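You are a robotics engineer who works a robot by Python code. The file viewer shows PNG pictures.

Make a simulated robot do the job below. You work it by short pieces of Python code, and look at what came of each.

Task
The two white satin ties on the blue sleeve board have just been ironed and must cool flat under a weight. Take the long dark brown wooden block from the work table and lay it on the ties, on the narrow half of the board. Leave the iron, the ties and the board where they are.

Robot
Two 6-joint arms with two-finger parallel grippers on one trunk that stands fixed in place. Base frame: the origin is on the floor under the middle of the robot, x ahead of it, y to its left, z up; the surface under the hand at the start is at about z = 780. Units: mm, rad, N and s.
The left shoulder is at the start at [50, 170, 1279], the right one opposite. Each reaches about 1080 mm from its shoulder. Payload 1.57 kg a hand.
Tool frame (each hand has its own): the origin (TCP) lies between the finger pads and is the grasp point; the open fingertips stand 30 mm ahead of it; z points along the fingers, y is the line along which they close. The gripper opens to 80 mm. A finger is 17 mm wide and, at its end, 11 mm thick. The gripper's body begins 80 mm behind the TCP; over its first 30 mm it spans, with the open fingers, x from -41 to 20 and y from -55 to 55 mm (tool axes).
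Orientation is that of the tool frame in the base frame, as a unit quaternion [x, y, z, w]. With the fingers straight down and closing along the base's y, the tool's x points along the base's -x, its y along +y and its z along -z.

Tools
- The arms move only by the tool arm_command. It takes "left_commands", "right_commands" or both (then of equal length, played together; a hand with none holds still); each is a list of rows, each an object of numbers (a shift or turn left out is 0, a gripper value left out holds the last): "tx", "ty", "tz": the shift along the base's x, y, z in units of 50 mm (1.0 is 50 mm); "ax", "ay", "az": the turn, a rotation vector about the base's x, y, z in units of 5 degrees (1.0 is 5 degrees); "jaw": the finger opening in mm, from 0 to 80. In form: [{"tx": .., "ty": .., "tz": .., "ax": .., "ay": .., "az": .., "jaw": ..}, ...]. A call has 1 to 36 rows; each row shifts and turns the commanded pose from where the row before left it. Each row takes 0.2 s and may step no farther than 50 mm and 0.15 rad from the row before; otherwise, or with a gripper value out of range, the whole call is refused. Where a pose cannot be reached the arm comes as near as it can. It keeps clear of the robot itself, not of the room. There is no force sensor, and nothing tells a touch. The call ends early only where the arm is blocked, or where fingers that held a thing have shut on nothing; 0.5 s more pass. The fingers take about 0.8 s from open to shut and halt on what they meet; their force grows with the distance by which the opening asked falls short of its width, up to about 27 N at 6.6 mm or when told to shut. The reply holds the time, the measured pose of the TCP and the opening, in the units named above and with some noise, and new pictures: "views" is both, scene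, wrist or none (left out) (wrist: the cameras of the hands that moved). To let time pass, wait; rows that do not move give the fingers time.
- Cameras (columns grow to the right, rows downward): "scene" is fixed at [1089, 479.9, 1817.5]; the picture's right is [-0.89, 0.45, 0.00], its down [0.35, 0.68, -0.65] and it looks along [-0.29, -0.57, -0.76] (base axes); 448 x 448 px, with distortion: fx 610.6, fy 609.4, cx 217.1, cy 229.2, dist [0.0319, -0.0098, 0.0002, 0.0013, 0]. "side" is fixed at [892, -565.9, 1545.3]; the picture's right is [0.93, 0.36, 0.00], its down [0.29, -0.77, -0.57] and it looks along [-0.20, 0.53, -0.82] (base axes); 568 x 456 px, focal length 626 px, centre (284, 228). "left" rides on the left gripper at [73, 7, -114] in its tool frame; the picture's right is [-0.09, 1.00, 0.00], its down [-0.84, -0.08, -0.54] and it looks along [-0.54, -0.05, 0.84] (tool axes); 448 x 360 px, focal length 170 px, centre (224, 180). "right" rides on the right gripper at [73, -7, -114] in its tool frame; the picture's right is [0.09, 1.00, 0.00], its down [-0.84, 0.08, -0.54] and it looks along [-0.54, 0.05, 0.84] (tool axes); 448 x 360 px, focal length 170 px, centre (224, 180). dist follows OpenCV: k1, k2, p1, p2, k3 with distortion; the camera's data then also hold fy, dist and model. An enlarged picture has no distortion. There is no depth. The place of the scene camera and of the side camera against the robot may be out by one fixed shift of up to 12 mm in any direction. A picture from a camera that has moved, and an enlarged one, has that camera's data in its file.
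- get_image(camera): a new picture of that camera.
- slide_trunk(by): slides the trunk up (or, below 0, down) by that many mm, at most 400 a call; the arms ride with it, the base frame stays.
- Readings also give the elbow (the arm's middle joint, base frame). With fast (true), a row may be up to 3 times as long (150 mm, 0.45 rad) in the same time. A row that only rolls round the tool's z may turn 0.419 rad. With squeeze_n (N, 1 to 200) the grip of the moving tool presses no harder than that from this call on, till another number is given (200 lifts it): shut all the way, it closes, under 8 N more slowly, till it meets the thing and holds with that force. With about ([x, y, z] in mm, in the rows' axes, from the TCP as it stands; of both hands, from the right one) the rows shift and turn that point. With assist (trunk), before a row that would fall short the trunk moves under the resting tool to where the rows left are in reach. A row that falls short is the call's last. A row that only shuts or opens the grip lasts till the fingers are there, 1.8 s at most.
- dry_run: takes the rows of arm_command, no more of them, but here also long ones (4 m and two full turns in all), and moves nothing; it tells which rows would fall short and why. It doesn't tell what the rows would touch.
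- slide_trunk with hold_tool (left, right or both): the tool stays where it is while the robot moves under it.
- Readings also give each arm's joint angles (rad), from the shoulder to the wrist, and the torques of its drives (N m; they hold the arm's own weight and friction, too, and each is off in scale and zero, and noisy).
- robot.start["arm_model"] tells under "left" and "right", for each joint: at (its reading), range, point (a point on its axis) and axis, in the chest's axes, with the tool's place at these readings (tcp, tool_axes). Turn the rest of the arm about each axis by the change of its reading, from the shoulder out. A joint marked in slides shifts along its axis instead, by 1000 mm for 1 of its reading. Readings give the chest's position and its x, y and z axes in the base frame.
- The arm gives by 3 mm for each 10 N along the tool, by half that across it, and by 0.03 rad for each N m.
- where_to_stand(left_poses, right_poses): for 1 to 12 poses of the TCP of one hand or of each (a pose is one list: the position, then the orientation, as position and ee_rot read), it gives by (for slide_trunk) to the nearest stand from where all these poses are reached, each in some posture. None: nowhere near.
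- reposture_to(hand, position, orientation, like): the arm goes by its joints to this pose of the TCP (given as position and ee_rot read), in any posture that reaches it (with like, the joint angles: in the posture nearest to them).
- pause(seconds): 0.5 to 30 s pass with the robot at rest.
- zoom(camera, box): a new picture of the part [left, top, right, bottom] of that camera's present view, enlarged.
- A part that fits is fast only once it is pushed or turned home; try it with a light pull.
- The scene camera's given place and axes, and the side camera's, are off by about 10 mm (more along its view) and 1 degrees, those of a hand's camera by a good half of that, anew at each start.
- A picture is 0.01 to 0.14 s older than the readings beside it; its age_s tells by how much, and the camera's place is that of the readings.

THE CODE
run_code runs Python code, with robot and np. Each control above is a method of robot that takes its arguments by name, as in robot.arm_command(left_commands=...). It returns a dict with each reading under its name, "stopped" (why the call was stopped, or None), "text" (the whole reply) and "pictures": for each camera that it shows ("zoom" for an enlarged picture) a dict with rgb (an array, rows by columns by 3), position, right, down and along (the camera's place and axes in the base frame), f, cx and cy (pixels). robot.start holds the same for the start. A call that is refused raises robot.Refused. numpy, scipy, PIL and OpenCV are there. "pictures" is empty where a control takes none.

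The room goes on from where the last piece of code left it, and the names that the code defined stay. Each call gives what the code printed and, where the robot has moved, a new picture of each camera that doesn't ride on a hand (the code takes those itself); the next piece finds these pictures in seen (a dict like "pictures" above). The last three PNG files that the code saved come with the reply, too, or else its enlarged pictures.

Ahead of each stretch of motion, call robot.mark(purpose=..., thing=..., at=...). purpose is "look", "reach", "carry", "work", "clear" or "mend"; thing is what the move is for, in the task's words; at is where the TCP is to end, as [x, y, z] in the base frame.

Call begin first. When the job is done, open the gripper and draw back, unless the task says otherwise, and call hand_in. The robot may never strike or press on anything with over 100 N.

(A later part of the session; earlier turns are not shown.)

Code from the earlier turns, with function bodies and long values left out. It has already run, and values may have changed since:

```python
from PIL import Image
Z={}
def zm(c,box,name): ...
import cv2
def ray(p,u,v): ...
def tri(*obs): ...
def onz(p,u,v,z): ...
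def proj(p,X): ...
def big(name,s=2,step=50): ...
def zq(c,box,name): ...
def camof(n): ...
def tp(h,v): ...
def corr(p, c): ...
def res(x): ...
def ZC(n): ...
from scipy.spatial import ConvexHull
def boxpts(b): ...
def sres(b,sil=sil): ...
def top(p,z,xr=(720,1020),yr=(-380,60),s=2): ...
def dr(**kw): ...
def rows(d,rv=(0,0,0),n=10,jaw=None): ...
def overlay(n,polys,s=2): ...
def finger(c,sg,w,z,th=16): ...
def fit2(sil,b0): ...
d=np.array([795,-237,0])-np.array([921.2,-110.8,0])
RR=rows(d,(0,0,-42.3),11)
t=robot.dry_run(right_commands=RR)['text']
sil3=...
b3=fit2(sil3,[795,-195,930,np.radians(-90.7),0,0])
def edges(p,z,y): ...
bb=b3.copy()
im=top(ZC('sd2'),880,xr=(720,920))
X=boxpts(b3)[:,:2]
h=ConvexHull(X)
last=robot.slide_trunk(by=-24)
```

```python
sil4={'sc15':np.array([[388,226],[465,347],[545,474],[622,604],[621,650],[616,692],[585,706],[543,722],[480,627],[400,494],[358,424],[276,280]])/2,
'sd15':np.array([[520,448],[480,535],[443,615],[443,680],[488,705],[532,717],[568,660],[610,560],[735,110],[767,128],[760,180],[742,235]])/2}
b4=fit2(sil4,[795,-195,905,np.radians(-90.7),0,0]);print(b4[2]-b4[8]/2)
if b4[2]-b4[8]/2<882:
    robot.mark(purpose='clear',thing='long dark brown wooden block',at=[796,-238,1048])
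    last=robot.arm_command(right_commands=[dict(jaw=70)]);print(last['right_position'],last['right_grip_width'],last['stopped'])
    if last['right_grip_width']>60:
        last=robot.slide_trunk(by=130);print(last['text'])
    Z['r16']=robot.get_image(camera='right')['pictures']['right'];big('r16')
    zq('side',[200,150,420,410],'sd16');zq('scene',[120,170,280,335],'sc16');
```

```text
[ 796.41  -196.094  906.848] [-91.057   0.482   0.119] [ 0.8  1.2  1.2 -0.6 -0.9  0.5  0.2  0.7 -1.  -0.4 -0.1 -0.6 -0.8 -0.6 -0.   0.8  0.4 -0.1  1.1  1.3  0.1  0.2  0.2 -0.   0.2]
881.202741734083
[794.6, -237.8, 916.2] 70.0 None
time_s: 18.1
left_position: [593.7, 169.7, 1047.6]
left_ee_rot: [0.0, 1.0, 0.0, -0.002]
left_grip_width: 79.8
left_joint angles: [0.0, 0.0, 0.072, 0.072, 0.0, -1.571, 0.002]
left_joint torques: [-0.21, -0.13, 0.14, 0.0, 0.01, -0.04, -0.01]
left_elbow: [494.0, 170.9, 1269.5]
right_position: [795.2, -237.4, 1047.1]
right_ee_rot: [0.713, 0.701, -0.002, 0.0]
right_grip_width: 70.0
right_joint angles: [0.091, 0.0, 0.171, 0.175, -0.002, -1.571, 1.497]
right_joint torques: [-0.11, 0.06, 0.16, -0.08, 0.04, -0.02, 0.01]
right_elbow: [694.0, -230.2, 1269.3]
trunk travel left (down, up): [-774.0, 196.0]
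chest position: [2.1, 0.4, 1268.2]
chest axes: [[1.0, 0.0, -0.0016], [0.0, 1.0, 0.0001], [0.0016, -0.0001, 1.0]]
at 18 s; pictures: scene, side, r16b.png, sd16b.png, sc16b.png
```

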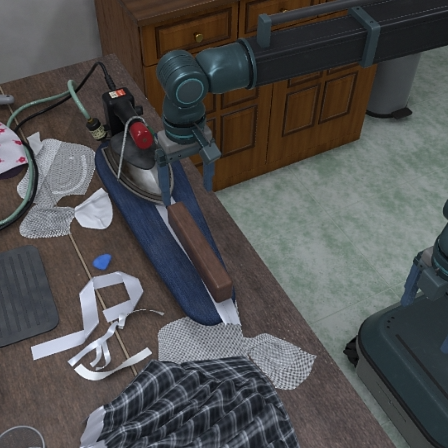

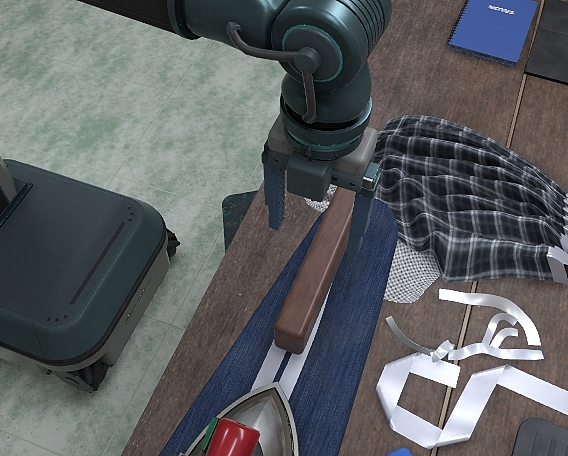

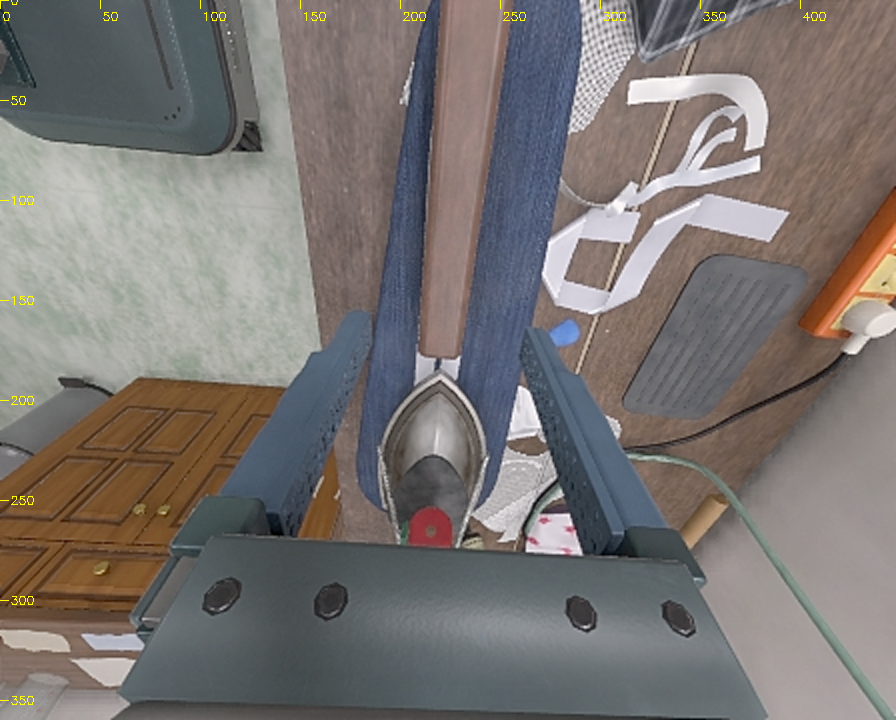

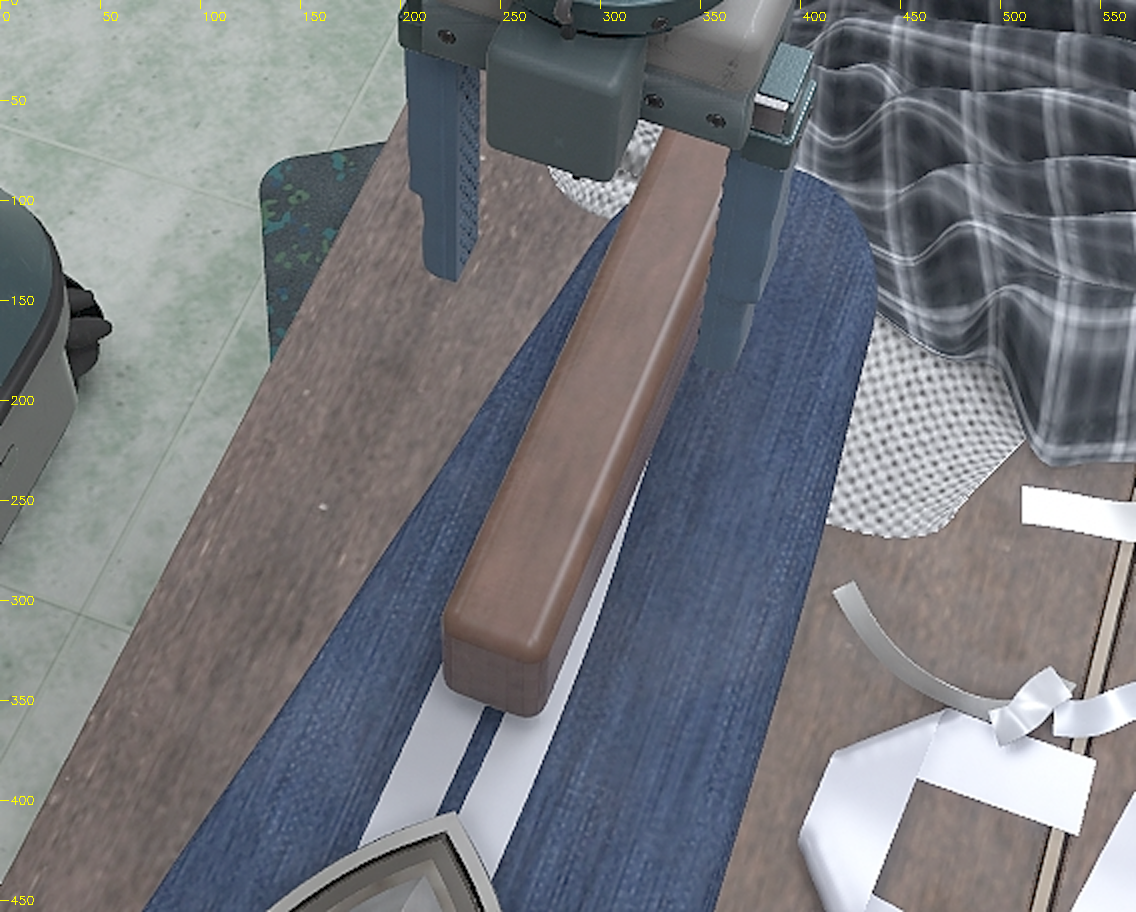

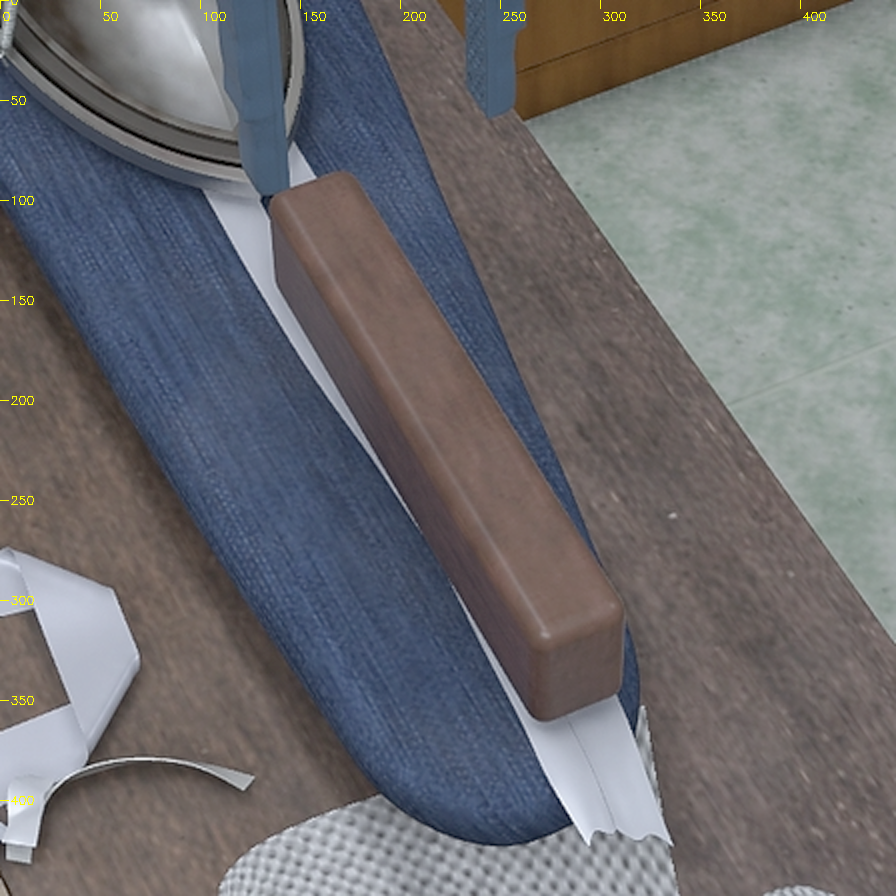

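Request:
hand_in()

```text
Handed in.
```

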